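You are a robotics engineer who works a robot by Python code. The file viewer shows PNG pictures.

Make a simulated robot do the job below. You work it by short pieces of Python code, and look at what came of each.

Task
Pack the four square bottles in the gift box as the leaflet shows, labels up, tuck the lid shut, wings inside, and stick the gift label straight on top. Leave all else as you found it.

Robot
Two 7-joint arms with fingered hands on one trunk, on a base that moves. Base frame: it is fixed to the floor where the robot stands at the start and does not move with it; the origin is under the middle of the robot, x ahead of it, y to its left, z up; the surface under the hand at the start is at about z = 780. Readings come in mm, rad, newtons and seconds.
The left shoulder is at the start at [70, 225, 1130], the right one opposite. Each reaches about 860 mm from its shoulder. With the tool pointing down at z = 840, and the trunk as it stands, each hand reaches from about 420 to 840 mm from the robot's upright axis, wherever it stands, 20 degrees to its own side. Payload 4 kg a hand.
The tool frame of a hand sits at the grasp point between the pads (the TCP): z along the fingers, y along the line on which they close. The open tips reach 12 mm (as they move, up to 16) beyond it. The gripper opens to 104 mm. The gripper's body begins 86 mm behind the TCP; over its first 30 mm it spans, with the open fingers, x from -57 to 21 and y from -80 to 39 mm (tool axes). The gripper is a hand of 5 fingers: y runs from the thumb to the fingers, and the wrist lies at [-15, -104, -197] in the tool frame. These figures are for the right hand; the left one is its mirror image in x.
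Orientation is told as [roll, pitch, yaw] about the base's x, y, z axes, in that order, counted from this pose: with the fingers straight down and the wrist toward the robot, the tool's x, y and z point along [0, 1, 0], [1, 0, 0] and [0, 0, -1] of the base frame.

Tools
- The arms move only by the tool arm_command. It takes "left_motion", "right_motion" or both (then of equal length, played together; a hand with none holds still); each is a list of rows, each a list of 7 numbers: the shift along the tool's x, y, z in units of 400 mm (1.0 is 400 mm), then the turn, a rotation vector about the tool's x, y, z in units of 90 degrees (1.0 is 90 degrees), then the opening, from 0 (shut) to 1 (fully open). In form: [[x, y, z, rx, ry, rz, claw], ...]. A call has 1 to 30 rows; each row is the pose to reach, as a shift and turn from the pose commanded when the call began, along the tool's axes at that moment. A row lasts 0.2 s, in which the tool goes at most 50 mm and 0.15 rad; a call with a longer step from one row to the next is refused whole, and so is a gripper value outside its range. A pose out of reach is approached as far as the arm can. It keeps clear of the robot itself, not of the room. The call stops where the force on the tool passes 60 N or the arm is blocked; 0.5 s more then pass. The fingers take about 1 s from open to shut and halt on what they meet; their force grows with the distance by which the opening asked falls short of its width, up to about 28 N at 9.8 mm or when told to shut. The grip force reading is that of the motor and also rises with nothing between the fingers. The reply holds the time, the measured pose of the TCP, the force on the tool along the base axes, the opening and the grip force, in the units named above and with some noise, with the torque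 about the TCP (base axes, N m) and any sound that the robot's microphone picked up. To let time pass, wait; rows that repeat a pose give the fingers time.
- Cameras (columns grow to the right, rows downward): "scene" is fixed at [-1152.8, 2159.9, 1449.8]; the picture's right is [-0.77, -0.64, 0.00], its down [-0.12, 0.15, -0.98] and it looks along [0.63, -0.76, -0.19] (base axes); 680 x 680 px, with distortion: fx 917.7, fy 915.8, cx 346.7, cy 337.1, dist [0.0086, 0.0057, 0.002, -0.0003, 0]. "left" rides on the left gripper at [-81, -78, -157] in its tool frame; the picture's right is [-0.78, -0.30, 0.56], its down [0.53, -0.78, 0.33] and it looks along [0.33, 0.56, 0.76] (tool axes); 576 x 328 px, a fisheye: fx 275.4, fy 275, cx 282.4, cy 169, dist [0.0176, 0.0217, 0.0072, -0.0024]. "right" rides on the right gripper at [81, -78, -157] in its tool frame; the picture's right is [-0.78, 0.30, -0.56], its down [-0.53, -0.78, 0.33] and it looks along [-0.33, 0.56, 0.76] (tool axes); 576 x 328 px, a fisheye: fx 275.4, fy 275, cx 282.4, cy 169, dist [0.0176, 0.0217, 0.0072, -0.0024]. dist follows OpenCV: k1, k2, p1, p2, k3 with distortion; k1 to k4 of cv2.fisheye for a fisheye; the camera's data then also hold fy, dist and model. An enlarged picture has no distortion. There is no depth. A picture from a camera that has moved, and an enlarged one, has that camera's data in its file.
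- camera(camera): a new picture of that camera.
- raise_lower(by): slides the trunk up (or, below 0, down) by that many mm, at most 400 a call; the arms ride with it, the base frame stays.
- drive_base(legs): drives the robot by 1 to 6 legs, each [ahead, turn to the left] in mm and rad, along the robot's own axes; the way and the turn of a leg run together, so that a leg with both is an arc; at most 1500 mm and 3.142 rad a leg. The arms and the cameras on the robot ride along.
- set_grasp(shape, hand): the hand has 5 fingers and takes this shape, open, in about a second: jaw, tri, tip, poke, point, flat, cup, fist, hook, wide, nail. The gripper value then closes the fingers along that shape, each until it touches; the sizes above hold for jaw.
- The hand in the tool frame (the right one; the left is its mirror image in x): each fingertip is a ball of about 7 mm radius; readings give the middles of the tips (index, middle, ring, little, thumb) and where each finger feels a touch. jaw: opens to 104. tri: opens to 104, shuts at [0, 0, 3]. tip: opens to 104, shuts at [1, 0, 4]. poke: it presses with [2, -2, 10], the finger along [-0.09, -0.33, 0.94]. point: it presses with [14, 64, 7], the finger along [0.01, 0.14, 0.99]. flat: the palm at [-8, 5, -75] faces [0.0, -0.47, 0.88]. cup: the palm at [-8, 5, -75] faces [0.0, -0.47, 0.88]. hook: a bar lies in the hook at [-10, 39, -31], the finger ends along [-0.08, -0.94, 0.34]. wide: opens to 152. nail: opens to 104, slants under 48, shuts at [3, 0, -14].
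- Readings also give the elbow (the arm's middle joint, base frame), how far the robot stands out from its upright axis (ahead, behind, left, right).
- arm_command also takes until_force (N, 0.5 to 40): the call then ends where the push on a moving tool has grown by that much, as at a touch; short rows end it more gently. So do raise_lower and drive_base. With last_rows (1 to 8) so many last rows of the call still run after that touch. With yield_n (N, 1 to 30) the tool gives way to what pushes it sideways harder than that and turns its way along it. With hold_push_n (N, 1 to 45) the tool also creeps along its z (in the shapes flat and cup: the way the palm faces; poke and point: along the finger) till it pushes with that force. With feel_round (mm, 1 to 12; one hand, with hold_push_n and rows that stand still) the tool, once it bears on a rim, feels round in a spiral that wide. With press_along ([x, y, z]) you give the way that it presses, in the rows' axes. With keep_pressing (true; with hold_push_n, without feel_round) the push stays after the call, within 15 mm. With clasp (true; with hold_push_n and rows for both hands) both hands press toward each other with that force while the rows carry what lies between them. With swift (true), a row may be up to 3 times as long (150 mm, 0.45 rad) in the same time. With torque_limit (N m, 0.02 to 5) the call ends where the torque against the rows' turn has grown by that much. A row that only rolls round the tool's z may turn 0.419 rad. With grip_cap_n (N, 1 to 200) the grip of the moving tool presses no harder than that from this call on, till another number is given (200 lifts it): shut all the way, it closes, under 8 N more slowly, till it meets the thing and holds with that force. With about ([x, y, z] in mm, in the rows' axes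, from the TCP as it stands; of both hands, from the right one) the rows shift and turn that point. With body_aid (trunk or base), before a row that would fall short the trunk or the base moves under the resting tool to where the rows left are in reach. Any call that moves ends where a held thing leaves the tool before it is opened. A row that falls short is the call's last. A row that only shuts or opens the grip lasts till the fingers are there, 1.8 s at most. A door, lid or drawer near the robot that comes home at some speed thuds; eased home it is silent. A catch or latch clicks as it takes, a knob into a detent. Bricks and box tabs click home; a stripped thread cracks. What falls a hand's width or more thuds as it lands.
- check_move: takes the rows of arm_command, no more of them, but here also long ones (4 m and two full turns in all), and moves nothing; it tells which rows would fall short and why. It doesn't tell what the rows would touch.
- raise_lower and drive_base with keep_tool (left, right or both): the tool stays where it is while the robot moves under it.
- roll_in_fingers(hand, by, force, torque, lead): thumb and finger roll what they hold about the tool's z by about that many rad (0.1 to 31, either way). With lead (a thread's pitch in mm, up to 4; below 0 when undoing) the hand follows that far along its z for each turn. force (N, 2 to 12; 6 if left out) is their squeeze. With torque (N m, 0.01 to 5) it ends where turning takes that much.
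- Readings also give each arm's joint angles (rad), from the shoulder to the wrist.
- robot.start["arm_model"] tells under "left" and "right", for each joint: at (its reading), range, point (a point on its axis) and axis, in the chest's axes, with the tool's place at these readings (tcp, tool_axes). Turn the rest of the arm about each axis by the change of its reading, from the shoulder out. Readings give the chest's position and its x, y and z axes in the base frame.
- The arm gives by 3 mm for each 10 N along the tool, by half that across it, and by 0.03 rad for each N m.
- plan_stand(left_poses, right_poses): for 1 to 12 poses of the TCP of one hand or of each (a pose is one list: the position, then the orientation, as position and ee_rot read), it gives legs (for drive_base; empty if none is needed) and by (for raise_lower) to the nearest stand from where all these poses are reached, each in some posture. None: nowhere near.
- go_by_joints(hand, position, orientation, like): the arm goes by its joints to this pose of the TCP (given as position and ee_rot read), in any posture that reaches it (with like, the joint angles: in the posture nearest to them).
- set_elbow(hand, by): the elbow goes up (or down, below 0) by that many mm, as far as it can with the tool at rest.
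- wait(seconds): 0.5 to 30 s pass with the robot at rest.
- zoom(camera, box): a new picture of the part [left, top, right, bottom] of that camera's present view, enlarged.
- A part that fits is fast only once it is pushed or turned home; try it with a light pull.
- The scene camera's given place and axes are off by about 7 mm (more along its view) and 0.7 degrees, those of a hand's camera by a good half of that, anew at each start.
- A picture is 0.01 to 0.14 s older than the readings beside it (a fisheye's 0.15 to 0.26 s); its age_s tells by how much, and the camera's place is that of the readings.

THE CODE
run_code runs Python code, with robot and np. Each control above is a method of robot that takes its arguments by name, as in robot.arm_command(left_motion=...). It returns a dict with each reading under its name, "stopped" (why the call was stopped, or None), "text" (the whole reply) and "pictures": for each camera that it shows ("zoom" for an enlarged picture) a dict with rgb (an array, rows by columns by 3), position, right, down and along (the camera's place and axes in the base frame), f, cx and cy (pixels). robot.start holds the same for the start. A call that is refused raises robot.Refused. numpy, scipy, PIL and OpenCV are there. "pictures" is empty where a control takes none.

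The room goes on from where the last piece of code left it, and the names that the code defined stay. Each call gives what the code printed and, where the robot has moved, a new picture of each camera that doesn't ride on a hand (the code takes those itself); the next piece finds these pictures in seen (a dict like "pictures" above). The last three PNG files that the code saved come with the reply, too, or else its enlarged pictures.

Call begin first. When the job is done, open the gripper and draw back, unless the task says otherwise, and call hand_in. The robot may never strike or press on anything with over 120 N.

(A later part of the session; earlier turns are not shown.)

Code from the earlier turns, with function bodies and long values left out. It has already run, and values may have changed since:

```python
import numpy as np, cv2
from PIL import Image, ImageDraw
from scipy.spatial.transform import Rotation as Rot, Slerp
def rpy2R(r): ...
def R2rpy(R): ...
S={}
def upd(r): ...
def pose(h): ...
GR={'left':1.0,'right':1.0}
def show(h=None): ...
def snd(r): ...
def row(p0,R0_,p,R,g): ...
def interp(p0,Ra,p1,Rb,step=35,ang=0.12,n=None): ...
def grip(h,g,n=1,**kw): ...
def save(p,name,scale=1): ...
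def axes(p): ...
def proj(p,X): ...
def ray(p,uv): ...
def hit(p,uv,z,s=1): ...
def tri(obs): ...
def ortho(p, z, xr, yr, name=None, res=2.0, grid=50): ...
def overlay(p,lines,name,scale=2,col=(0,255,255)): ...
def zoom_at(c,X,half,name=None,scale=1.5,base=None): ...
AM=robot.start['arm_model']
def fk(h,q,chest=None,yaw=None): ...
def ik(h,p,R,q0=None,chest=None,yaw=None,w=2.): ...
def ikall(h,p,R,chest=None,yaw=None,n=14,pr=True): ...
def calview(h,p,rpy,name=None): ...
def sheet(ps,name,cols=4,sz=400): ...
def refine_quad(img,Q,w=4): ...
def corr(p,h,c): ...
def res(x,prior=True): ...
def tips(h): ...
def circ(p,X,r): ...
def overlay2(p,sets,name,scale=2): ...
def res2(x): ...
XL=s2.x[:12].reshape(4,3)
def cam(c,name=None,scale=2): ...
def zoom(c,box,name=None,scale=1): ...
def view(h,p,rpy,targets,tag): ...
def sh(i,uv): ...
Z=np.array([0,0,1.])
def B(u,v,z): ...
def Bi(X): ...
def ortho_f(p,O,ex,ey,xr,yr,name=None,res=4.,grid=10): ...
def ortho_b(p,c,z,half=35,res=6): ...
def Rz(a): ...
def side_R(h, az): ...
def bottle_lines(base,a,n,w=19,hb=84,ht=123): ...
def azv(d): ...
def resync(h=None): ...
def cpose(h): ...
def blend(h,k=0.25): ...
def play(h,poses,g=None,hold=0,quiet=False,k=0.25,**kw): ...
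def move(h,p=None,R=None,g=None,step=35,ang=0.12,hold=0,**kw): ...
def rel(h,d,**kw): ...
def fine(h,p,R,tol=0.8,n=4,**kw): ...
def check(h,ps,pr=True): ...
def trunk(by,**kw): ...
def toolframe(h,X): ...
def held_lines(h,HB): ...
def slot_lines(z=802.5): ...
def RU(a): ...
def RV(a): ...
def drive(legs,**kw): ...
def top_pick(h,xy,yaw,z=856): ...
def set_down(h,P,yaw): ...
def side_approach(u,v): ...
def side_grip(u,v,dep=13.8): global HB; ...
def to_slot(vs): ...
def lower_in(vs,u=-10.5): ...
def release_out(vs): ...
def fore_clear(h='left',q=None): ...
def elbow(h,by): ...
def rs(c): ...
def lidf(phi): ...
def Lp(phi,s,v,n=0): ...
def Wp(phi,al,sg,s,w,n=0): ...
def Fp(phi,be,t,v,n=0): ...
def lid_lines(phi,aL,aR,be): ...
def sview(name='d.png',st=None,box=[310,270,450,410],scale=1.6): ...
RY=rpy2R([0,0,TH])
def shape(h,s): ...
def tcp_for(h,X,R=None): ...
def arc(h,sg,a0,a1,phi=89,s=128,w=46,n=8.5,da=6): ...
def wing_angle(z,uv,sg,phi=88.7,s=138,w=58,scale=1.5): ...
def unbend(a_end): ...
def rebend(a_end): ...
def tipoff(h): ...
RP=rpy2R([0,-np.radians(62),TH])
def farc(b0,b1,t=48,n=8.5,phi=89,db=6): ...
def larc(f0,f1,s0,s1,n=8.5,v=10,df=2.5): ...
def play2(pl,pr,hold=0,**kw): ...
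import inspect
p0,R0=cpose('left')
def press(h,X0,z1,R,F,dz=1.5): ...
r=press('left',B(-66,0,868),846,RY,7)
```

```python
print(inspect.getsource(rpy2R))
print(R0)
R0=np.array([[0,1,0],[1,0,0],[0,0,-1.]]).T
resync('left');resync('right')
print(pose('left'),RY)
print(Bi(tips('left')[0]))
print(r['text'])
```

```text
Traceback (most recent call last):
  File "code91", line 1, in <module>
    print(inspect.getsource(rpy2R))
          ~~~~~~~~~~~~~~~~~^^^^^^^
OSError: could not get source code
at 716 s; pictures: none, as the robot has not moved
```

```python
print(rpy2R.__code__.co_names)
print(R0)
R0=np.array([[0,1,0],[1,0,0],[0,0,-1.]]).T
resync('left');resync('right')
print(pose('left'),RY)
print(Bi(tips('left')[0]))
print(r['text'])
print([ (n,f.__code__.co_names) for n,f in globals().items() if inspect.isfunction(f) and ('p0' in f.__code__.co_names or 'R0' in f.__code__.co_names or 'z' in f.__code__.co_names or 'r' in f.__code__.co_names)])
```

```text
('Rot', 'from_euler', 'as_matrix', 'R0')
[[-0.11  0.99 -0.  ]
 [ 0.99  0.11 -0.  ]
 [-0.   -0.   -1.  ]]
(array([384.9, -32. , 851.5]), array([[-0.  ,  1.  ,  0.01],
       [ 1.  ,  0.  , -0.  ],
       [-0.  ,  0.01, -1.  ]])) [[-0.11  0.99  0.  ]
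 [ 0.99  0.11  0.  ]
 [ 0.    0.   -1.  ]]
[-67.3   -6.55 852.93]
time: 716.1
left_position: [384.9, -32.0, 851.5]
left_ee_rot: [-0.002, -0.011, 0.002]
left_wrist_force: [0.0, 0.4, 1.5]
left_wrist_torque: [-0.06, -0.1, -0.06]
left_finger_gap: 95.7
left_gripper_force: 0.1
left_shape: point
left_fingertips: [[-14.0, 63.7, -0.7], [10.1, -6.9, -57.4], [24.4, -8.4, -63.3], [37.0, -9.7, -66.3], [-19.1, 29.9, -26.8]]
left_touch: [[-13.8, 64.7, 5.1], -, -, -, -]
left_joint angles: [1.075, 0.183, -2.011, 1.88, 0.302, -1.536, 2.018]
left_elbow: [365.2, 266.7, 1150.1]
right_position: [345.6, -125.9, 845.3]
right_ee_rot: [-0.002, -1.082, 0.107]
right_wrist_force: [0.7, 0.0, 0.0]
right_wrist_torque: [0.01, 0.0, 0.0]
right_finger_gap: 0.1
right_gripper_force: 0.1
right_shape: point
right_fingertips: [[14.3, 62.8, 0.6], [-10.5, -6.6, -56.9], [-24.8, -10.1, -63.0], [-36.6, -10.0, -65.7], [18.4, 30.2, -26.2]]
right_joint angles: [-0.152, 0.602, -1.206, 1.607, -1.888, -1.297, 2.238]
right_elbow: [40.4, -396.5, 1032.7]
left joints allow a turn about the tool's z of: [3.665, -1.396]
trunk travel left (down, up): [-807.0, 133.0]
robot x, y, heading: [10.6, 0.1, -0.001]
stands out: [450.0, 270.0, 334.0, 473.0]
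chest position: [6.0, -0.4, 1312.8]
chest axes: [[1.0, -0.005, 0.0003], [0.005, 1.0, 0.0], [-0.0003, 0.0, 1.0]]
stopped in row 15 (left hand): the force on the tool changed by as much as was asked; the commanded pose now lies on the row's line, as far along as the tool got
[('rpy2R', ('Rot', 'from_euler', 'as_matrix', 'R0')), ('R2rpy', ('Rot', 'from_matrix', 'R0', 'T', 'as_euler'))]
at 716 s; pictures: none, as the robot has not moved
```

```python
pa,Ra=cpose('left')
r=upd(robot.arm_command(left_motion=[[0,0,0,0,0,0,GR['left']]]*25,hold_push_n=6));snd(r);resync('left');show('left');print(Bi(tips('left')[0]))
pa,Ra=cpose('left')
for d in (2,4,6,8,10,12,14,18):
    play('left',[(pa+np.array([0,0,d]),Ra)],hold=3,quiet=True,k=0)
    print(d,Bi(tips('left')[0]),S['left_wrist_force'],S.get('left_touch'))
upd(robot.wait(seconds=2))
z=zoom('scene',[335,340,445,420],'a.png',1.5)
cam('left','b.png');
```

```text
>> left_touch: [[-14.0, 64.6, 4.6], -, -, -, -]
left p [385.4, -31.6, 851.2] rpy [-0.004, -0.014, -0.002] F [-0.3, -1.3, 6.5] T [-0.14, -0.43, -0.03] gap 0.0 gf 0.1 stop None
[-68.62  -6.16 852.12]
2 [-66.89  -5.9  851.5 ] [-0.6, -0.9, 3.8] [[-14.2, 64.3, 5.0], None, None, None, None]
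4 [-67.48  -5.25 852.02] [0.8, 0.6, 2.3] [[-14.7, 64.3, 6.2], None, None, None, None]
6 [-68.74  -5.72 853.7 ] [-0.7, 0.5, 0.7] [[-13.1, 62.3, 7.3], None, None, None, None]
8 [-67.66  -5.03 856.6 ] [0.0, -0.2, 0.6] [[-14.2, 62.8, 5.7], None, None, None, None]
10 [-67.95  -6.81 858.7 ] [-0.2, 0.6, 1.1] [[-13.6, 62.3, 6.1], None, None, None, None]
12 [-67.96  -4.72 861.1 ] [0.1, -0.7, 0.3] [[-13.8, 62.3, 5.5], None, None, None, None]
14 [-68.63  -4.59 862.8 ] [-0.4, 0.6, 0.9] [[-13.8, 62.3, 5.5], None, None, None, None]
18 [-67.54  -4.71 866.9 ] [0.8, 1.2, -0.5] [[-13.8, 62.3, 5.5], None, None, None, None]
at 731 s; pictures: scene, a.png, b.png
```

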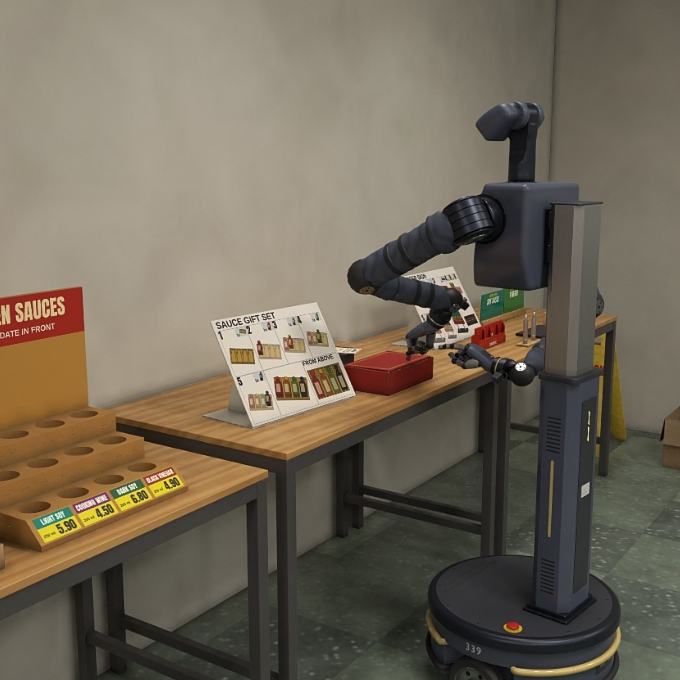

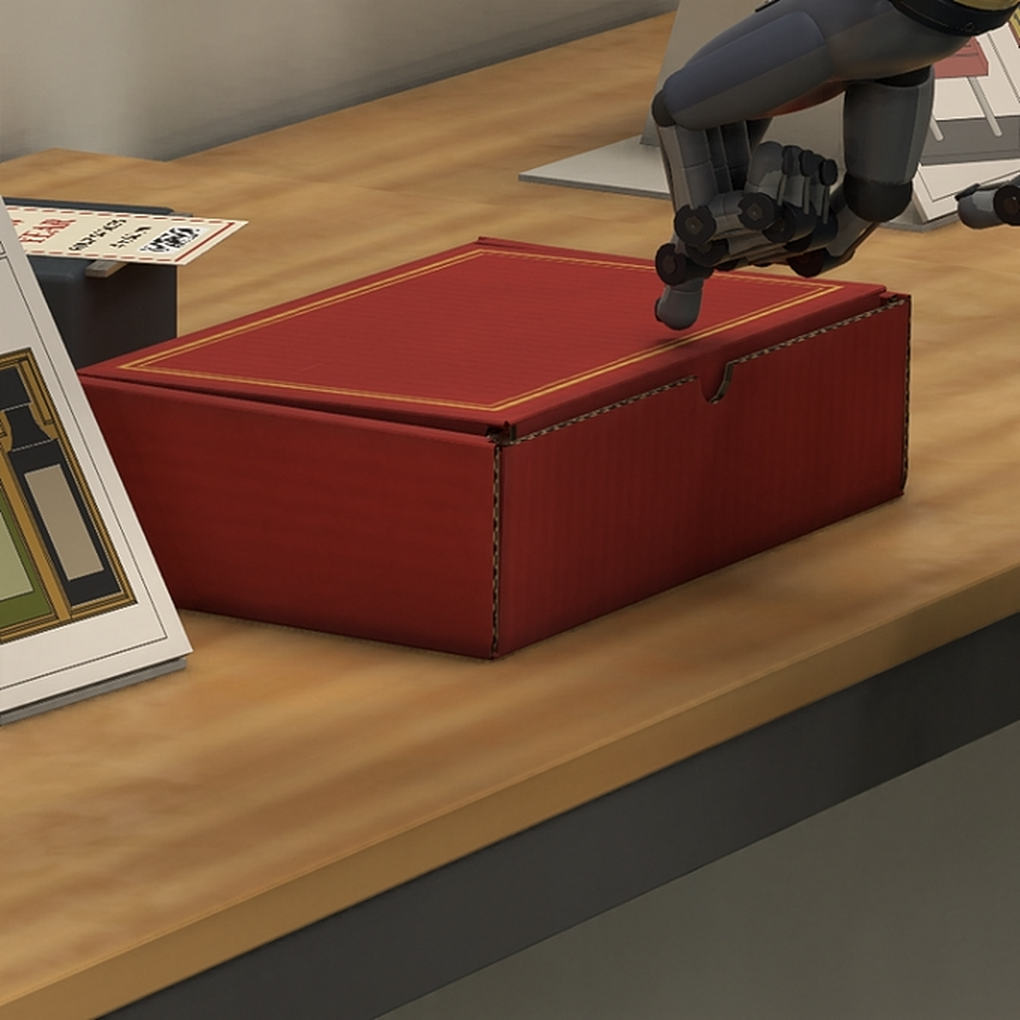

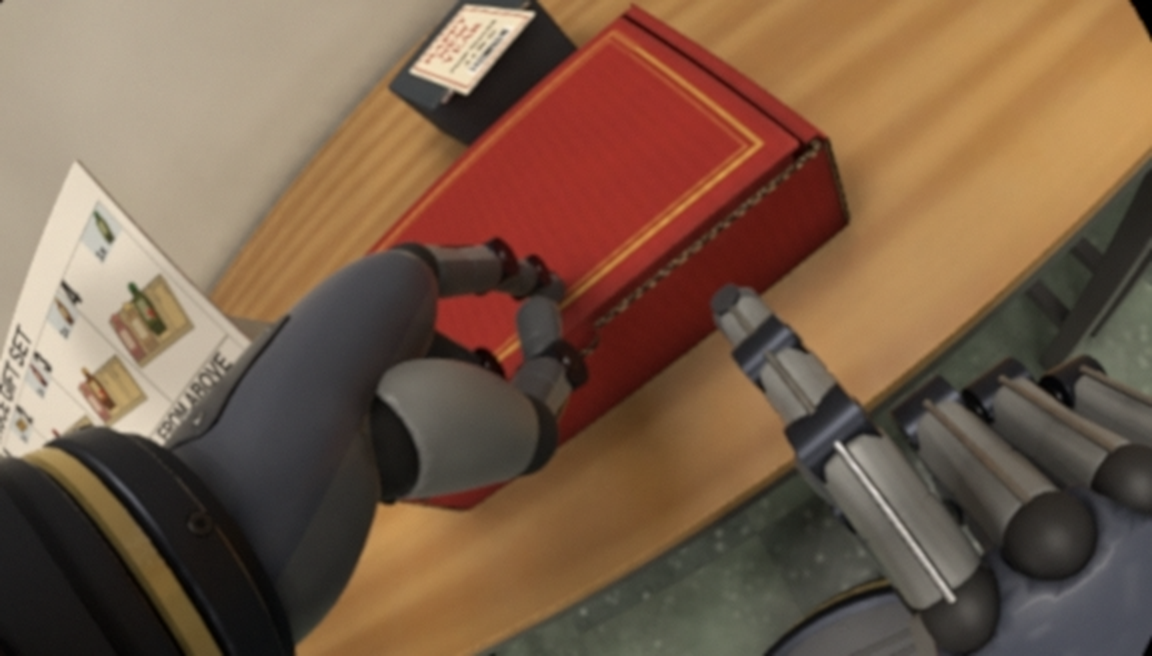

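```python
move('left',tcp_for('left',B(-80,10,930)),RY,hold=1)
za=zoom('scene',[375,360,405,390])
upd(robot.wait(seconds=30))
zb=zoom('scene',[375,360,405,390])
Image.fromarray(np.hstack([za['rgb'],zb['rgb']])).save('a.png')
cam('left','b.png');cam('right','c.png');
```

```text
left p [370.9, -22.0, 927.4] rpy [0.01, 0.012, 0.107] F [-0.6, 0.3, 0.3] T [0.01, 0.02, 0.01] gap 0.2 gf 0.0 stop None
at 762 s; pictures: scene, a.png, b.png, c.png
```

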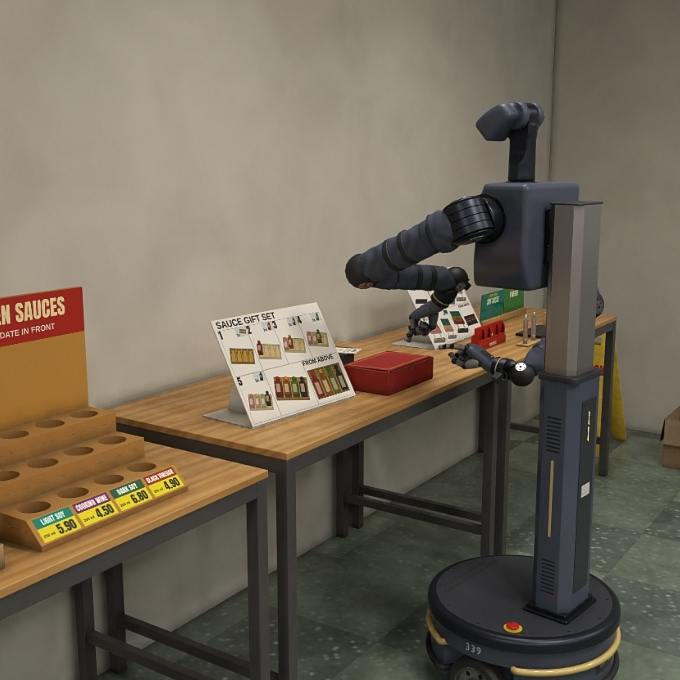

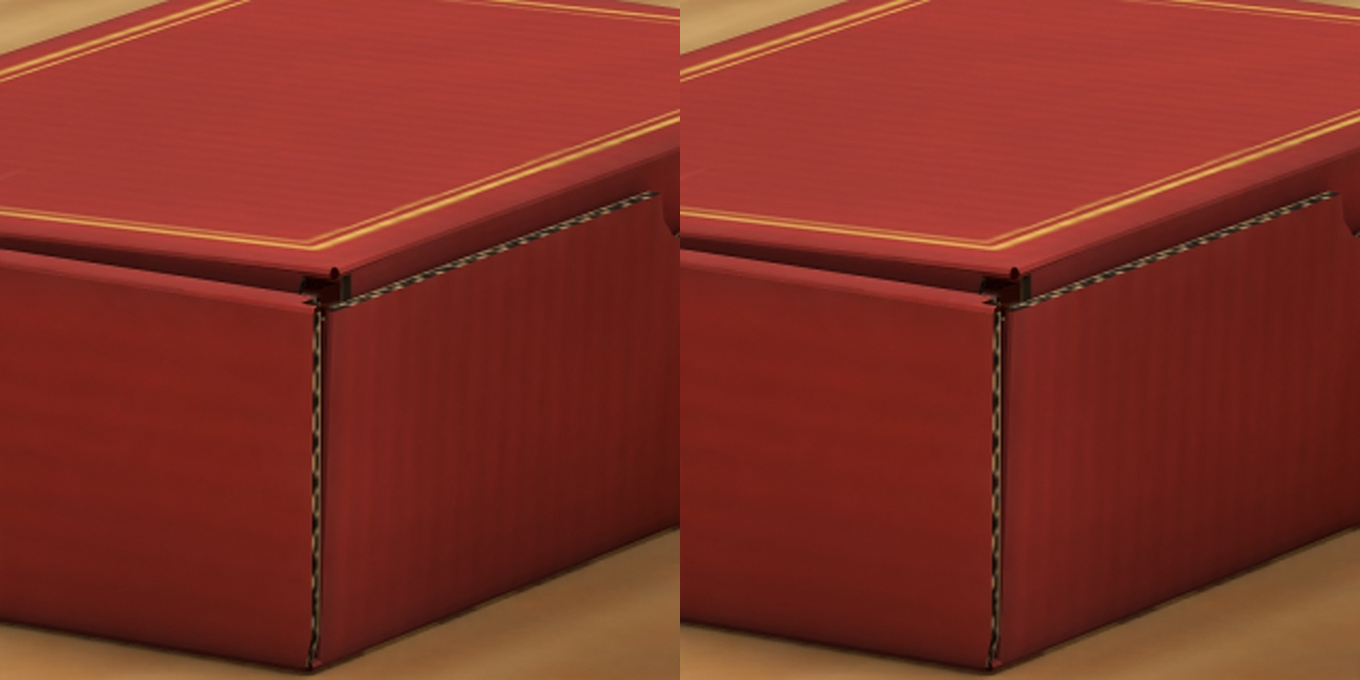

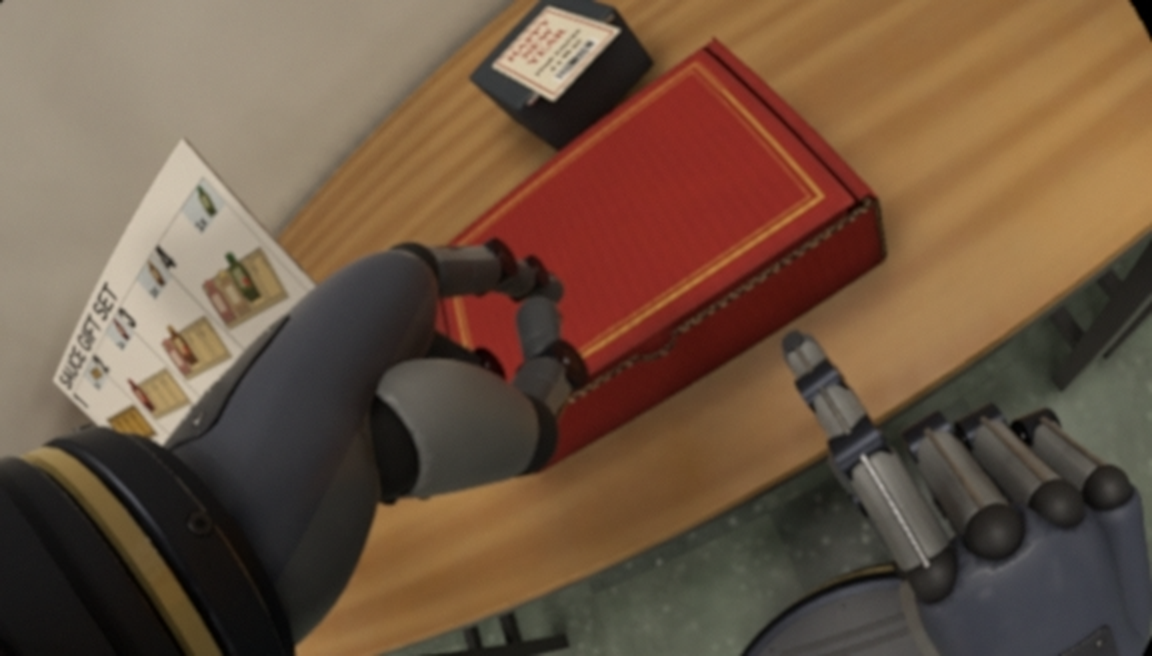

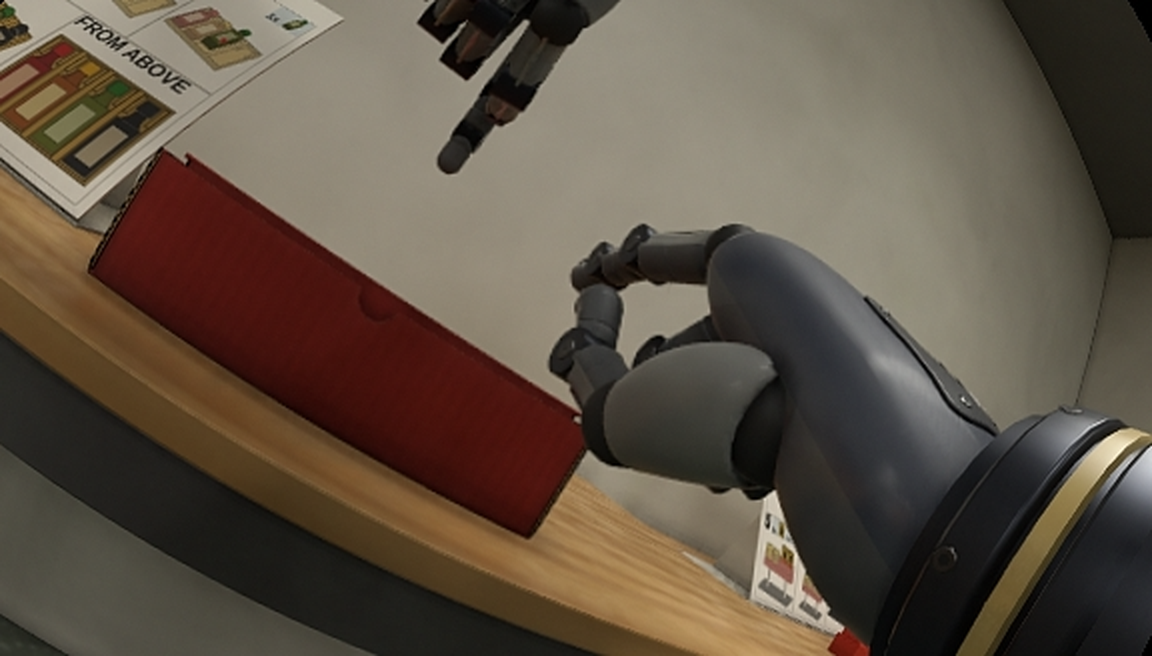

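```python
def up_R(az,roll=0.,dip=0.):
    # right hand palm up: tool z along azimuth az, tool y down; roll>0: index side goes down; dip>0: fingers point down
    zt=azv(az);yt=-Z;xt=np.cross(yt,zt);R=np.array([xt,yt,zt]).T
    return R@Rot.from_rotvec([-np.radians(dip),0,0]).as_matrix()@Rot.from_rotvec([0,0,np.radians(roll)]).as_matrix()
print(up_R(105,20,0),up_R(105,0,20))
print([j['range'] for j in AM['right']['joints']] if 'joints' in AM['right'] else AM['right'])
LA=(XL[0]+XL[1]-XL[2]-XL[3]);LA[2]=0;LA/=np.linalg.norm(LA);LB=np.cross(Z,LA)
NE=(XL[2]+XL[3])/2
Pg=NE+10*LA
for dx in (100,150,200):
  for cz in (1313,1200):
    print('pick',dx,cz);ikall('right',Pg,up_R(108),chest=np.array([6+dx,0,cz]))
for dx in (0,50):
  for cz in (1313,1200):
    print('lay',dx,cz);ikall('right',B(-47,0,905),up_R(92,30),chest=np.array([6+dx,0,cz]))
```

```text
[[ 0.91 -0.33 -0.26]
 [ 0.24 -0.09  0.97]
 [-0.34 -0.94  0.  ]] [[ 0.97  0.09 -0.24]
 [ 0.26 -0.33  0.91]
 [ 0.   -0.94 -0.34]]
{'at': [0.77737, 0.60092, -0.34523, 2.19336, 0.68295, -2.00748, 0.66131], 'range': [[-1.15192, 2.96706], [-0.40143, 2.56563], [-2.56563, 2.56563], [0.03491, 2.51327], [-2.86234, 2.86234], [-2.00713, 2.00713], [-3.00197, 3.00197]], 'point': [[69.8, -155.0, 0.1], [69.8, -225.0, 0.1], [127.1, -281.0, -58.1], [276.9, -406.0, -183.4], [327.0, -356.7, -110.7], [393.8, -239.4, 51.3], [426.9, -239.4, 7.4]], 'axis': [[0.0, -1.0, 0.0], [-0.7126, 0.0, -0.7015], [0.5787, -0.5654, -0.5878], [-0.132, -0.7762, 0.6166], [0.3165, 0.5565, 0.7682], [0.4904, -0.7892, 0.3697], [0.6019, 0.0, -0.7985]], 'slides': [False, False, False, False, False, False, False], 'tcp': [498.2, -224.4, -145.9], 'tool_axes': [[0.0001, 1.0, 0.0], [1.0, -0.0001, 0.0002], [0.0002, 0.0, -1.0]]}
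pick 100 1313
  none
pick 100 1200
  marg 0.69 [ 1.06  0.48 -1.33  0.91 -0.96  1.32 -1.74] elbow [ 441. -361. 1056.]
  marg 0.68 [ 1.05  0.48 -1.3   0.91 -0.99  1.33 -1.73] elbow [ 440. -360. 1054.]
  marg 0.68 [ 1.04  0.48 -1.29  0.91 -1.    1.33 -1.73] elbow [ 439. -360. 1053.]
  marg 0.63 [ 1.31  0.47 -1.93  0.91 -0.42  1.17 -1.93] elbow [ 467. -357. 1115.]
  marg 0.59 [ 0.95  0.44 -1.05  0.91 -1.2   1.42 -1.69] elbow [ 430. -351. 1030.]
pick 150 1313
  marg 0.76 [ 0.86  0.43 -1.32  0.8  -0.99  1.22 -1.93] elbow [ 462. -345. 1116.]
  marg 0.69 [ 0.76  0.39 -1.05  0.8  -1.24  1.31 -1.88] elbow [ 448. -336. 1095.]
  marg 0.53 [ 0.64  0.29 -0.64  0.8   1.53 -1.47  1.28] elbow [ 430. -309. 1067.]
  marg 0.53 [ 0.64  0.29 -0.63  0.8   1.52 -1.47  1.28] elbow [ 430. -309. 1067.]
  marg 0.50 [ 0.62  0.27 -0.55  0.8  -1.7   1.51 -1.86] elbow [ 427. -302. 1062.]
pick 150 1200
  marg 0.84 [ 1.03  0.64 -1.41  1.22 -0.94  1.17 -1.65] elbow [ 464. -407. 1061.]
  marg 0.82 [ 1.    0.64 -1.36  1.22 -0.98  1.19 -1.64] elbow [ 461. -406. 1055.]
  marg 0.80 [ 0.98  0.63 -1.31  1.22 -1.01  1.21 -1.63] elbow [ 459. -405. 1049.]
  marg 0.70 [ 0.86  0.6  -1.09  1.22 -1.17  1.3  -1.58] elbow [ 447. -396. 1023.]
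  marg 0.61 [ 1.33  0.62 -1.96  1.22 -0.47  1.   -1.88] elbow [ 496. -400. 1127.]
pick 200 1313
  marg 0.91 [ 0.78  0.58 -1.34  1.11 -1.03  1.09 -1.83] elbow [ 481. -390. 1114.]
  marg 0.82 [ 0.68  0.55 -1.12  1.11 -1.21  1.19 -1.78] elbow [ 465. -382. 1092.]
  marg 0.58 [ 0.48  0.4  -0.64  1.11 -1.6   1.43 -1.74] elbow [ 432. -344. 1047.]
  marg 0.57 [ 0.47  0.39 -0.61  1.11  1.52 -1.44  1.4 ] elbow [ 430. -341. 1045.]
  marg 0.57 [ 1.12  0.55 -2.    1.11 -0.41  0.9  -2.1 ] elbow [ 533. -383. 1178.]
pick 200 1200
  marg 0.90 [ 0.91  0.75 -1.31  1.46 -1.05  1.11 -1.55] elbow [ 479. -437. 1048.]
  marg 0.82 [ 0.8   0.73 -1.14  1.46 -1.16  1.19 -1.5 ] elbow [ 468. -430. 1027.]
  marg 0.71 [ 0.69  0.67 -0.94  1.46  1.85 -1.29  1.68] elbow [ 455. -418. 1000.]
  marg 0.61 [ 1.32  0.73 -1.95  1.46 -0.56  0.88 -1.81] elbow [ 523. -433. 1130.]
  marg 0.58 [ 0.57  0.58 -0.72  1.46  1.69 -1.43  1.71] elbow [ 440. -396.  970.]
lay 0 1313
  marg 0.88 [ 0.84  0.62 -1.37  1.28 -0.96  1.12 -1.14] elbow [ 286. -402. 1129.]
  marg 0.81 [ 0.75  0.6  -1.2   1.28 -1.08  1.19 -1.1 ] elbow [ 273. -396. 1110.]
  marg 0.52 [ 0.48  0.43 -0.67  1.28 -1.49  1.48 -1.01] elbow [ 231. -352. 1050.]
  marg 0.49 [ 0.46  0.41 -0.62  1.28 -1.53  1.51 -1.01] elbow [ 228. -346. 1045.]
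  marg 0.49 [ 0.46  0.41 -0.62  1.28 -1.53  1.52 -1.01] elbow [ 228. -345. 1045.]
lay 0 1200
  marg 0.90 [ 1.03  0.77 -1.4   1.57 -0.9   1.11 -0.91] elbow [ 293. -440. 1074.]
  marg 0.86 [ 0.97  0.76 -1.32  1.57 -0.96  1.14 -0.88] elbow [ 288. -438. 1062.]
  marg 0.81 [ 0.9   0.74 -1.21  1.57 -1.02  1.19 -0.84] elbow [ 281. -434. 1047.]
  marg 0.55 [ 1.45  0.72 -2.01  1.57 -0.43  0.91 -1.21] elbow [ 332. -430. 1160.]
  marg 0.50 [ 0.58  0.55 -0.67  1.57 -1.37  1.51 -0.72] elbow [ 247. -387.  968.]
lay 50 1313
  marg 0.99 [ 0.77  0.73 -1.38  1.49 -1.    1.02 -1.09] elbow [ 310. -430. 1130.]
  marg 0.93 [ 0.69  0.71 -1.26  1.49 -1.09  1.08 -1.05] elbow [ 298. -426. 1115.]
  marg 0.62 [ 0.38  0.54 -0.72  1.49 -1.46  1.39 -0.95] elbow [ 246. -384. 1049.]
  marg 0.54 [ 0.32  0.48 -0.61  1.49 -1.54  1.46 -0.94] elbow [ 236. -368. 1036.]
  marg 0.54 [ 0.32  0.48 -0.6   1.49 -1.54  1.47 -0.94] elbow [ 236. -367. 1036.]
lay 50 1200
  marg 0.74 [ 0.85  0.84 -1.24  1.77 -1.05  1.09 -0.79] elbow [ 306. -459. 1051.]
  marg 0.74 [ 0.91  0.85 -1.32  1.77 -1.    1.05 -0.82] elbow [ 312. -461. 1063.]
  marg 0.74 [ 0.99  0.86 -1.43  1.77 -0.94  1.01 -0.85] elbow [ 319. -463. 1077.]
  marg 0.60 [ 0.49  0.66 -0.7   1.77 -1.36  1.41 -0.66] elbow [ 266. -416.  969.]
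  marg 0.54 [ 1.43  0.82 -2.02  1.77 -0.52  0.79 -1.15] elbow [ 361. -454. 1159.]
at 762 s; pictures: none, as the robot has not moved
```

```python
move('left',np.array([380,40,980.]),RY)
move('right',np.array([350,-260,900.]),RP)
move('right',np.array([440,-300,1010.]),RP)
shape('right','tip')
pt=np.array([470,-240,1000.]);Rt=up_R(100)
ikall('right',pt,Rt)
print(R2rpy(Rt))
```

```text
left p [381.7, 40.4, 980.0] rpy [0.006, 0.011, 0.107] F [-0.4, -0.1, -0.1] T [0.01, -0.02, 0.0] gap 0.2 gf 0.0 stop None
right p [349.8, -260.4, 899.4] rpy [-0.001, -1.08, 0.108] F [-0.6, 0.8, -0.2] T [0.0, 0.0, 0.02] gap 0.1 gf 0.0 stop None
right p [439.9, -298.4, 1009.0] rpy [-0.002, -1.08, 0.106] F [0.7, 0.1, 0.2] T [0.01, 0.05, 0.02] gap 0.1 gf 0.1 stop None
  marg 0.79 [ 1.    1.11 -1.42  1.43 -0.78  1.21 -1.8 ] elbow [ 214. -512. 1227.]
  marg 0.78 [ 0.97  1.1  -1.38  1.43 -0.8   1.22 -1.79] elbow [ 213. -512. 1223.]
  marg 0.70 [ 0.77  1.07 -1.08  1.43 -0.93  1.3  -1.72] elbow [ 201. -507. 1196.]
  marg 0.70 [ 1.31  1.1  -1.86  1.43 -0.57  1.12 -1.93] elbow [ 234. -511. 1264.]
  marg 0.66 [ 0.68  1.04 -0.94  1.43 -1.    1.35 -1.69] elbow [ 196. -503. 1181.]
solution.py:74: UserWarning: Gimbal lock detected. Setting third angle to zero since it is not possible to uniquely determine all angles.
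[1.4  1.57 0.  ]
at 768 s; pictures: scene
```

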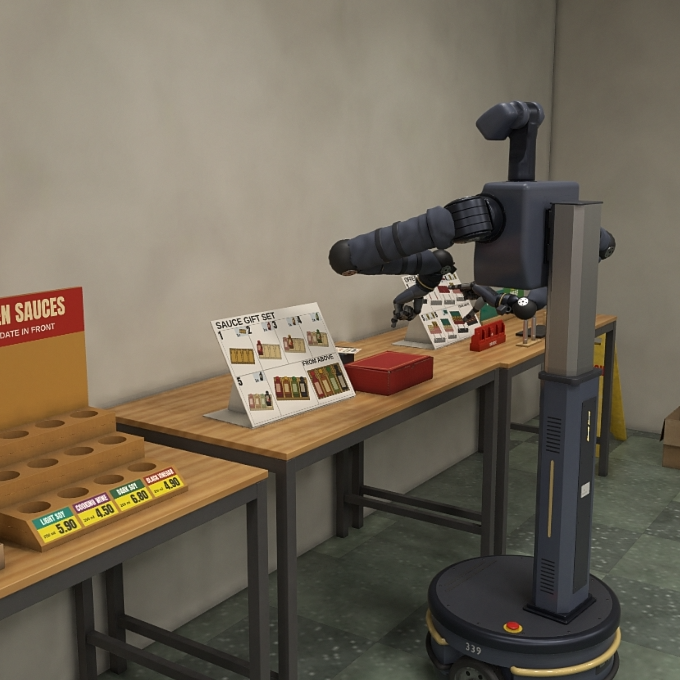

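```python
import warnings;warnings.filterwarnings('ignore')
rp=R2rpy(Rt);print(np.abs(rpy2R(rp)-Rt).max())
grip('right',0.3)
r=upd(robot.go_by_joints(hand='right',position=[float(v) for v in pt],orientation=[float(v) for v in rp],like=[1.0,1.11,-1.42,1.43,-0.78,1.21,-1.8]));resync();snd(r);show()
print(S['right_joint angles'],S['right_fingertips'],pose('right')[1])
cam('left','b.png');cam('right','c.png');
zoom('scene',[325,335,385,385],'a.png',1.3);
```

```text
1.1102230246251565e-16
right p [439.9, -298.9, 1008.5] rpy [-0.002, -1.08, 0.108] F [0.9, -0.3, 0.8] T [0.01, -0.02, 0.01] gap 31.7 gf 0.0 stop None
left p [381.7, 40.5, 979.9] rpy [0.006, 0.011, 0.107] F [0.3, 0.6, 0.9] T [-0.02, -0.03, 0.04] gap 0.2 gf 0.0 stop None
right p [470.4, -239.7, 1000.0] rpy [0.214, 1.569, -1.181] F [0.3, 0.5, -0.4] T [-0.04, 0.01, -0.03] gap 32.1 gf 0.1 stop None
[0.948, 1.112, -1.339, 1.44, -0.817, 1.232, -1.775] [[0.0, 22.3, 4.4], [-9.7, -4.2, -46.4], [-25.1, -6.3, -55.2], [-35.9, -8.4, -62.4], [0.4, -24.3, 2.8]] [[ 0.98  0.   -0.17]
 [ 0.17 -0.    0.98]
 [ 0.   -1.   -0.  ]]
at 777 s; pictures: scene, b.png, c.png, a.png
```

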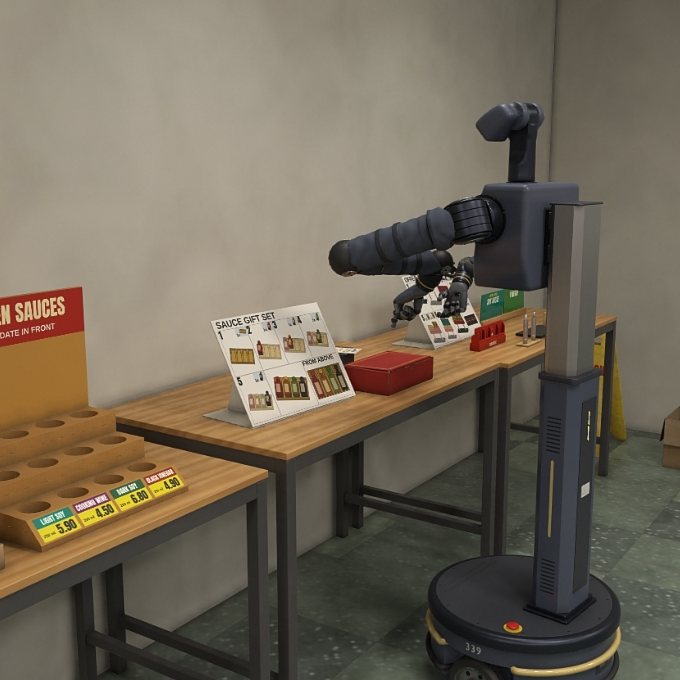

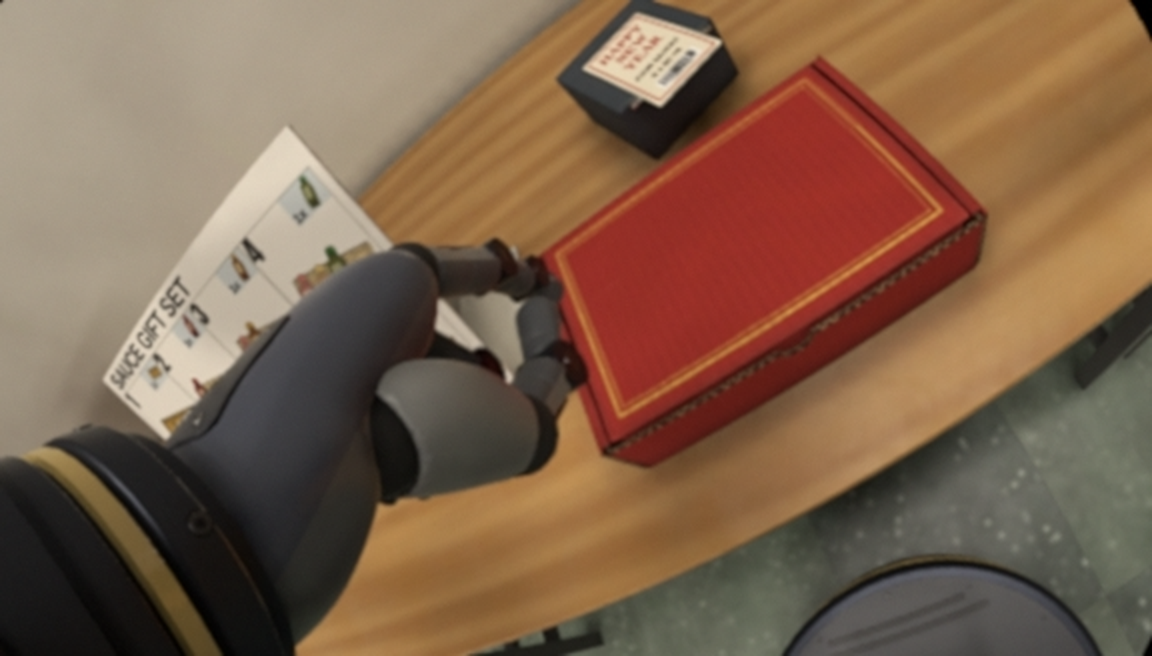

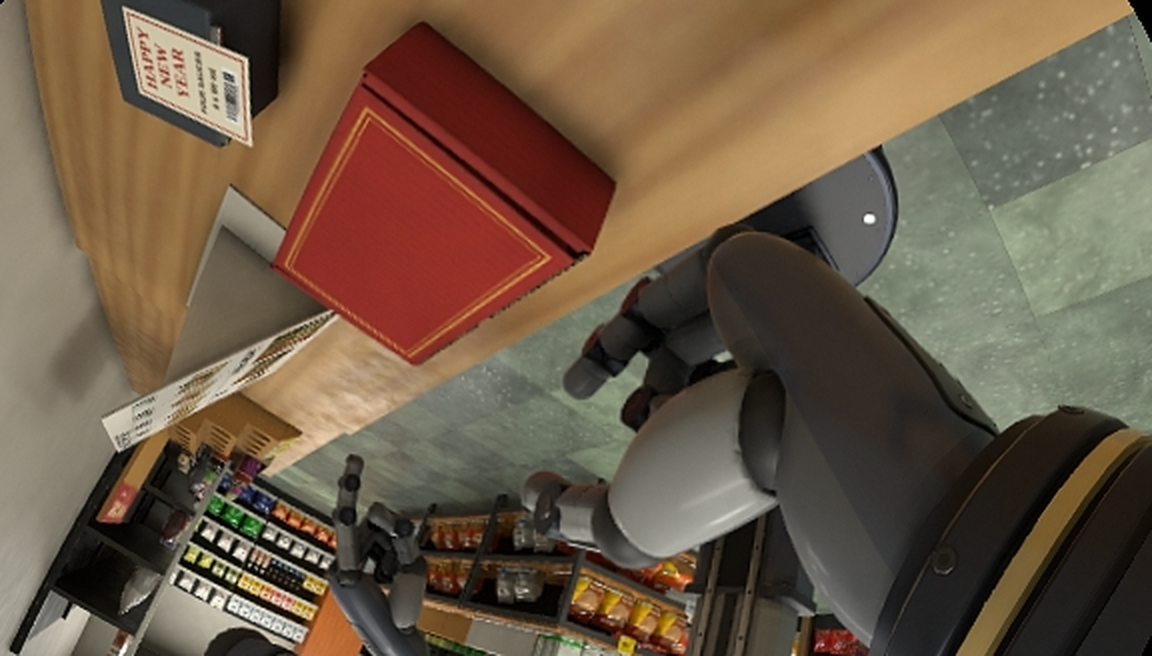

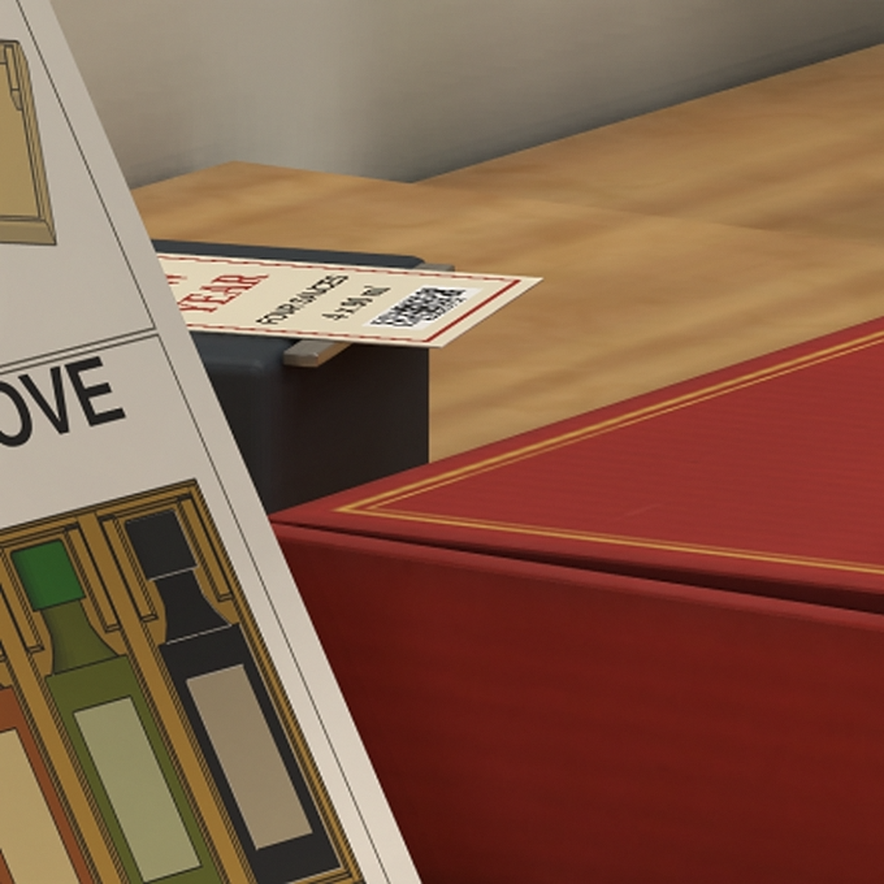

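```python
drive([[150,0]])
show()
move('right',np.array([665,-170,930.]),up_R(108),hold=1)
upd(robot.wait(seconds=0.5))
bR=cam('right','c.png');bL=cam('left')
zR=zoom_at('right',NE+25*LA,80,base=bR);zL=zoom_at('left',NE+25*LA,60,base=bL)
def lab_lines(X): return [np.vstack([X,X[:1]])]
def LF(a,b,z=858.5): # label frame: a from near edge, b left
    P=NE+a*LA+b*LB;P=P.copy();P[2]=z;return P
overlay2(zR,[(zR,lab_lines(XL),(0,255,255))],'a.png',1.6);overlay2(zL,[(zL,lab_lines(XL),(0,255,255))],'b.png',1.6);print(zR['rgb'].shape)
```

```text
robot [155.7, 0.3, -0.002] [153.9, -0.9, 1311.8]
left p [525.5, 39.8, 982.2] rpy [0.006, 0.007, 0.106] F [-0.9, 0.0, -0.7] T [0.01, -0.07, 0.03] gap 0.2 gf 0.1 stop None
right p [615.9, -240.4, 1002.2] rpy [0.759, 1.566, -0.637] F [-0.5, -0.2, 0.0] T [0.01, -0.02, -0.01] gap 32.1 gf 0.0 stop None
right p [668.9, -168.3, 929.1] rpy [-1.866, 1.564, -3.129] F [-0.4, 0.5, 0.9] T [0.01, -0.01, 0.0] gap 32.1 gf 0.1 stop None
(576, 576, 3)
at 780 s; pictures: scene, c.png, a.png, b.png
```

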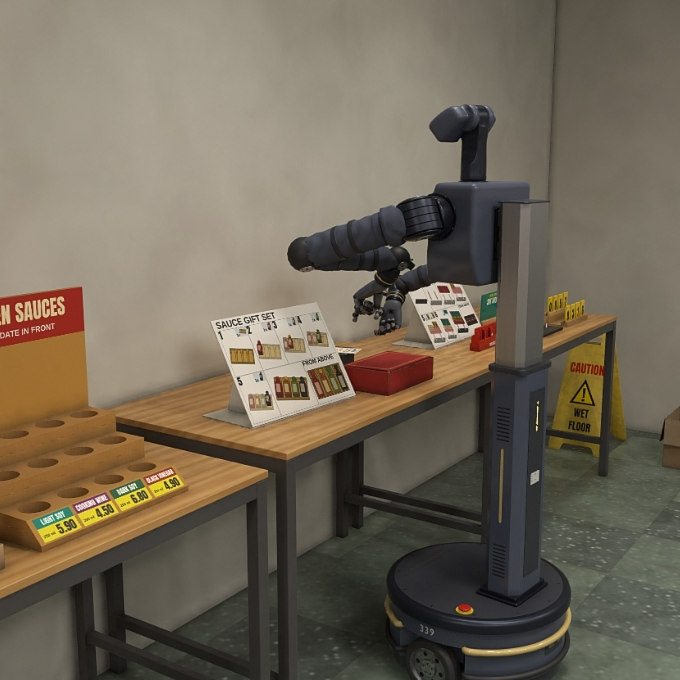

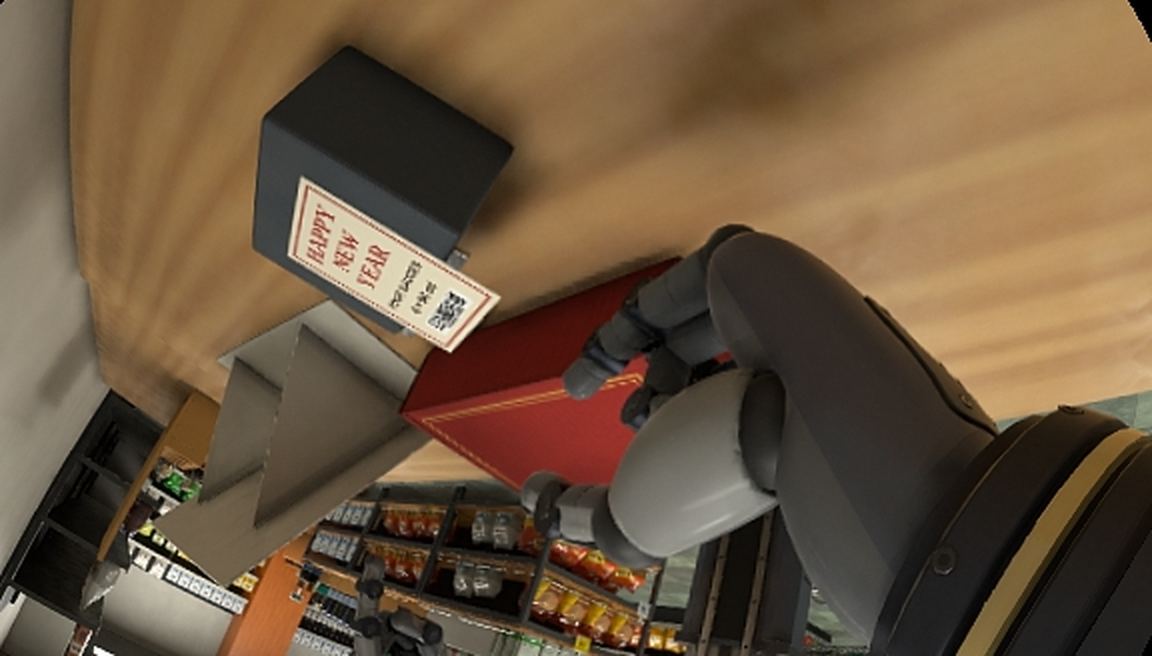

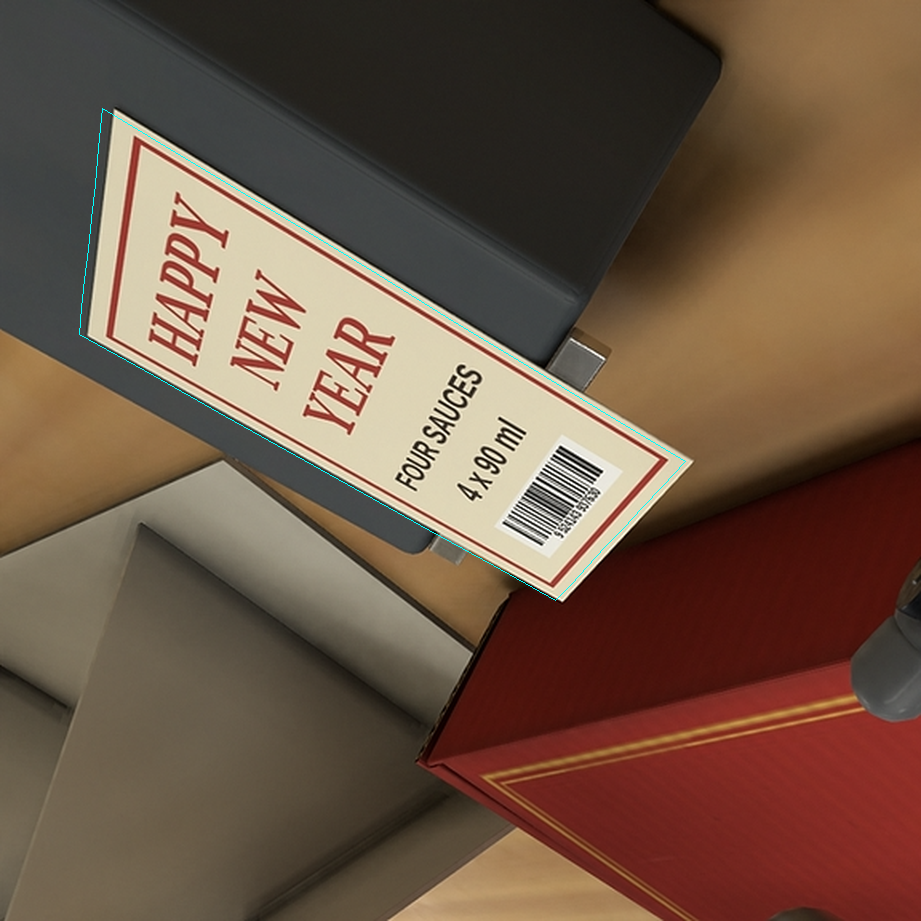

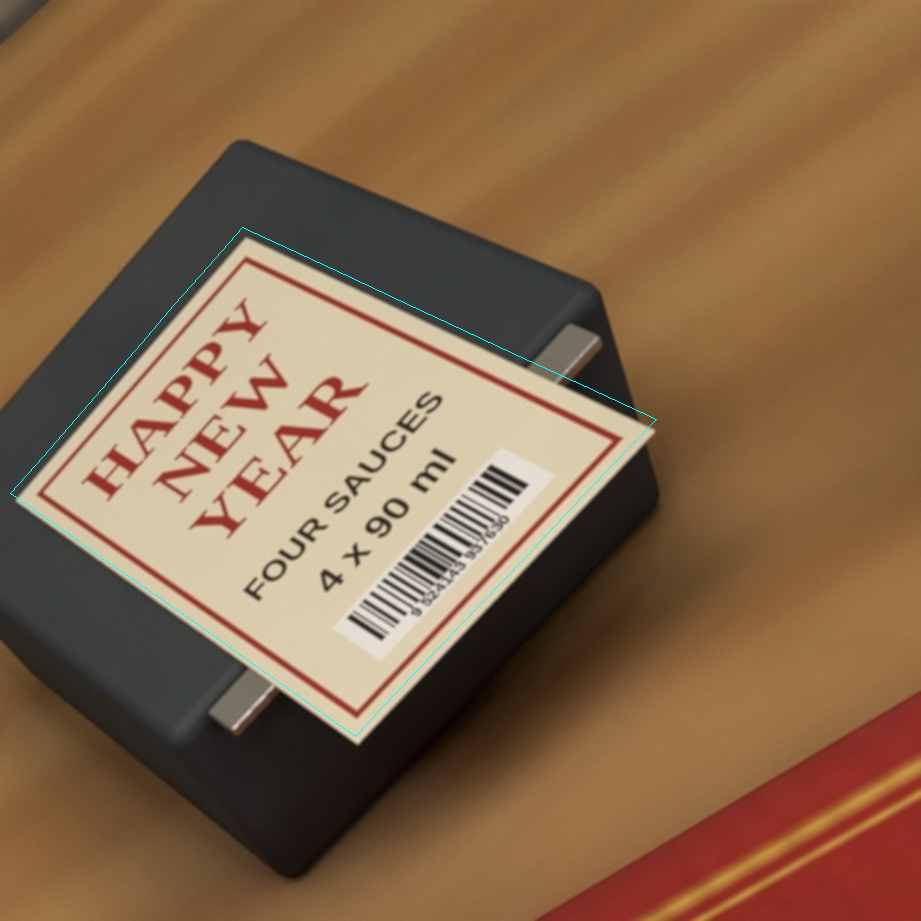

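```python
QR=np.array([[87,336],[114,109],[693,461],[562,601]])/1.6
QL=np.array([[15,499],[247,237],[655,431],[358,745]])/1.6
QR=refine_quad(zR['rgb'],QR,3);QL=refine_quad(zL['rgb'],QL,4)
print(QR*1.6,QL*1.6)
X2=[]
for a,b in zip(QR,QL):
    t=tri([(zR,a),(zL,b)]);print(t);X2.append(t[0] if isinstance(t,tuple) else t)
X2=np.array(X2);print([np.linalg.norm(X2[i]-X2[(i+1)%4]) for i in range(4)])
for nm,a,b in [('bar R front',(606,358),(600,340)),('bar L front',(459,563),(234,729)),('bar R back',(571,337),(569,323)),('bar L back',(429,546),(208,712))]:
    t=tri([(zR,np.array(a)/1.6),(zL,np.array(b)/1.6)]);X=t[0];d=X-(X2[2]+X2[3])/2;print(nm,t,d@LA,d@LB)
```

```text
[[ 86.81 335.28]
 [113.57 108.13]
 [693.28 461.06]
 [562.29 601.7 ]] [[ 14.19 500.24]
 [245.37 236.6 ]
 [656.45 430.26]
 [357.46 744.62]]
(array([751.88,   8.67, 857.35]), array([0.13, 0.13]))
(array([780.47, -61.16, 856.73]), array([0.04, 0.04]))
(array([ 675.02, -103.68,  857.06]), array([0.41, 0.41]))
(array([646.5 , -33.73, 857.8 ]), array([0.23, 0.23]))
[np.float64(75.46126791385946), np.float64(113.69906958634687), np.float64(75.54505845868763), np.float64(113.5928029235738)]
bar R front (array([ 701.65, -105.07,  855.43]), array([0.22, 0.22])) 24.289017147355516 -49.03328710740813
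bar L front (array([664.78, -14.41, 856.48]), array([0.3, 0.3])) 24.074294194756007 48.8405791119069
bar R back (array([ 708.6 , -102.61,  855.99]), array([0.49, 0.49])) 31.647646459191392 -49.35878277392819
bar L back (array([671.88, -11.15, 856.2 ]), array([0.28, 0.28])) 31.880063469259085 49.19951283267259
at 780 s; pictures: none, as the robot has not moved
```

```python
XL2=X2.copy();NE=(X2[2]+X2[3])/2;LA=(X2[0]+X2[1]-X2[2]-X2[3]);LA[2]=0;LA/=np.linalg.norm(LA);LB=np.cross(Z,LA);LZ=857.3
print(np.degrees(np.arctan2(LA[1],LA[0])))
grip('right',0.0,2,grip_cap_n=15);print(S['right_fingertips'])
grip('right',0.25,3);print(S['right_fingertips'])
RG=up_R(104)
Pg=LF(10.5,-8,LZ)
off=np.array([0.5,-0.5,3.5])
Tg=Pg-RG@off
move('right',Tg-60*RG[:,2]+np.array([0,0,45]),RG)
fine('right',Tg-60*RG[:,2],RG,until_force=6)
bR=cam('right','c.png');bL=cam('left')
zR=zoom_at('right',Pg-30*RG[:,2],90,base=bR);zL=zoom_at('left',Pg-30*RG[:,2],80,base=bL)
T=tips('right')
overlay2(zR,[(zR,lab_lines(XL2)+[T[0],T[4],Pg],(0,255,255))],'a.png',1.6);overlay2(zL,[(zL,lab_lines(XL2)+[T[0],T[4],Pg],(0,255,255))],'b.png',1.6);
```

```text
21.940585577457217
right p [668.5, -168.7, 927.7] rpy [-1.858, 1.563, -3.119] F [-0.5, 0.1, 0.4] T [-0.04, 0.01, 0.03] gap 0.0 gf 15.3 stop None
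[[2.2, 4.9, 4.7], [-8.4, -3.9, -47.9], [-24.8, -7.7, -56.3], [-35.9, -8.4, -62.4], [0.2, -7.1, 3.0]]
right p [668.5, -168.8, 927.7] rpy [-1.856, 1.564, -3.115] F [0.2, 0.4, -0.1] T [-0.01, 0.01, -0.05] gap 26.0 gf 0.0 stop None
[[0.0, 20.0, 3.4], [-8.7, -4.2, -47.6], [-24.5, -6.1, -55.0], [-35.9, -8.4, -62.4], [-0.1, -21.1, 3.2]]
right p [690.1, -132.7, 899.6] rpy [-0.467, 1.566, -1.795] F [-0.5, 0.3, -0.9] T [0.04, -0.02, 0.01] gap 26.0 gf 0.0 stop None
right p [686.7, -133.2, 857.4] rpy [0.901, 1.566, -0.423] F [0.0, 0.0, 0.0] T [0.03, -0.01, 0.01] gap 26.0 gf 0.1 stop None
   err [-1.67  0.74  0.6 ] [-1.97 -4.37  2.45]
at 789 s; pictures: scene, c.png, a.png, b.png
```

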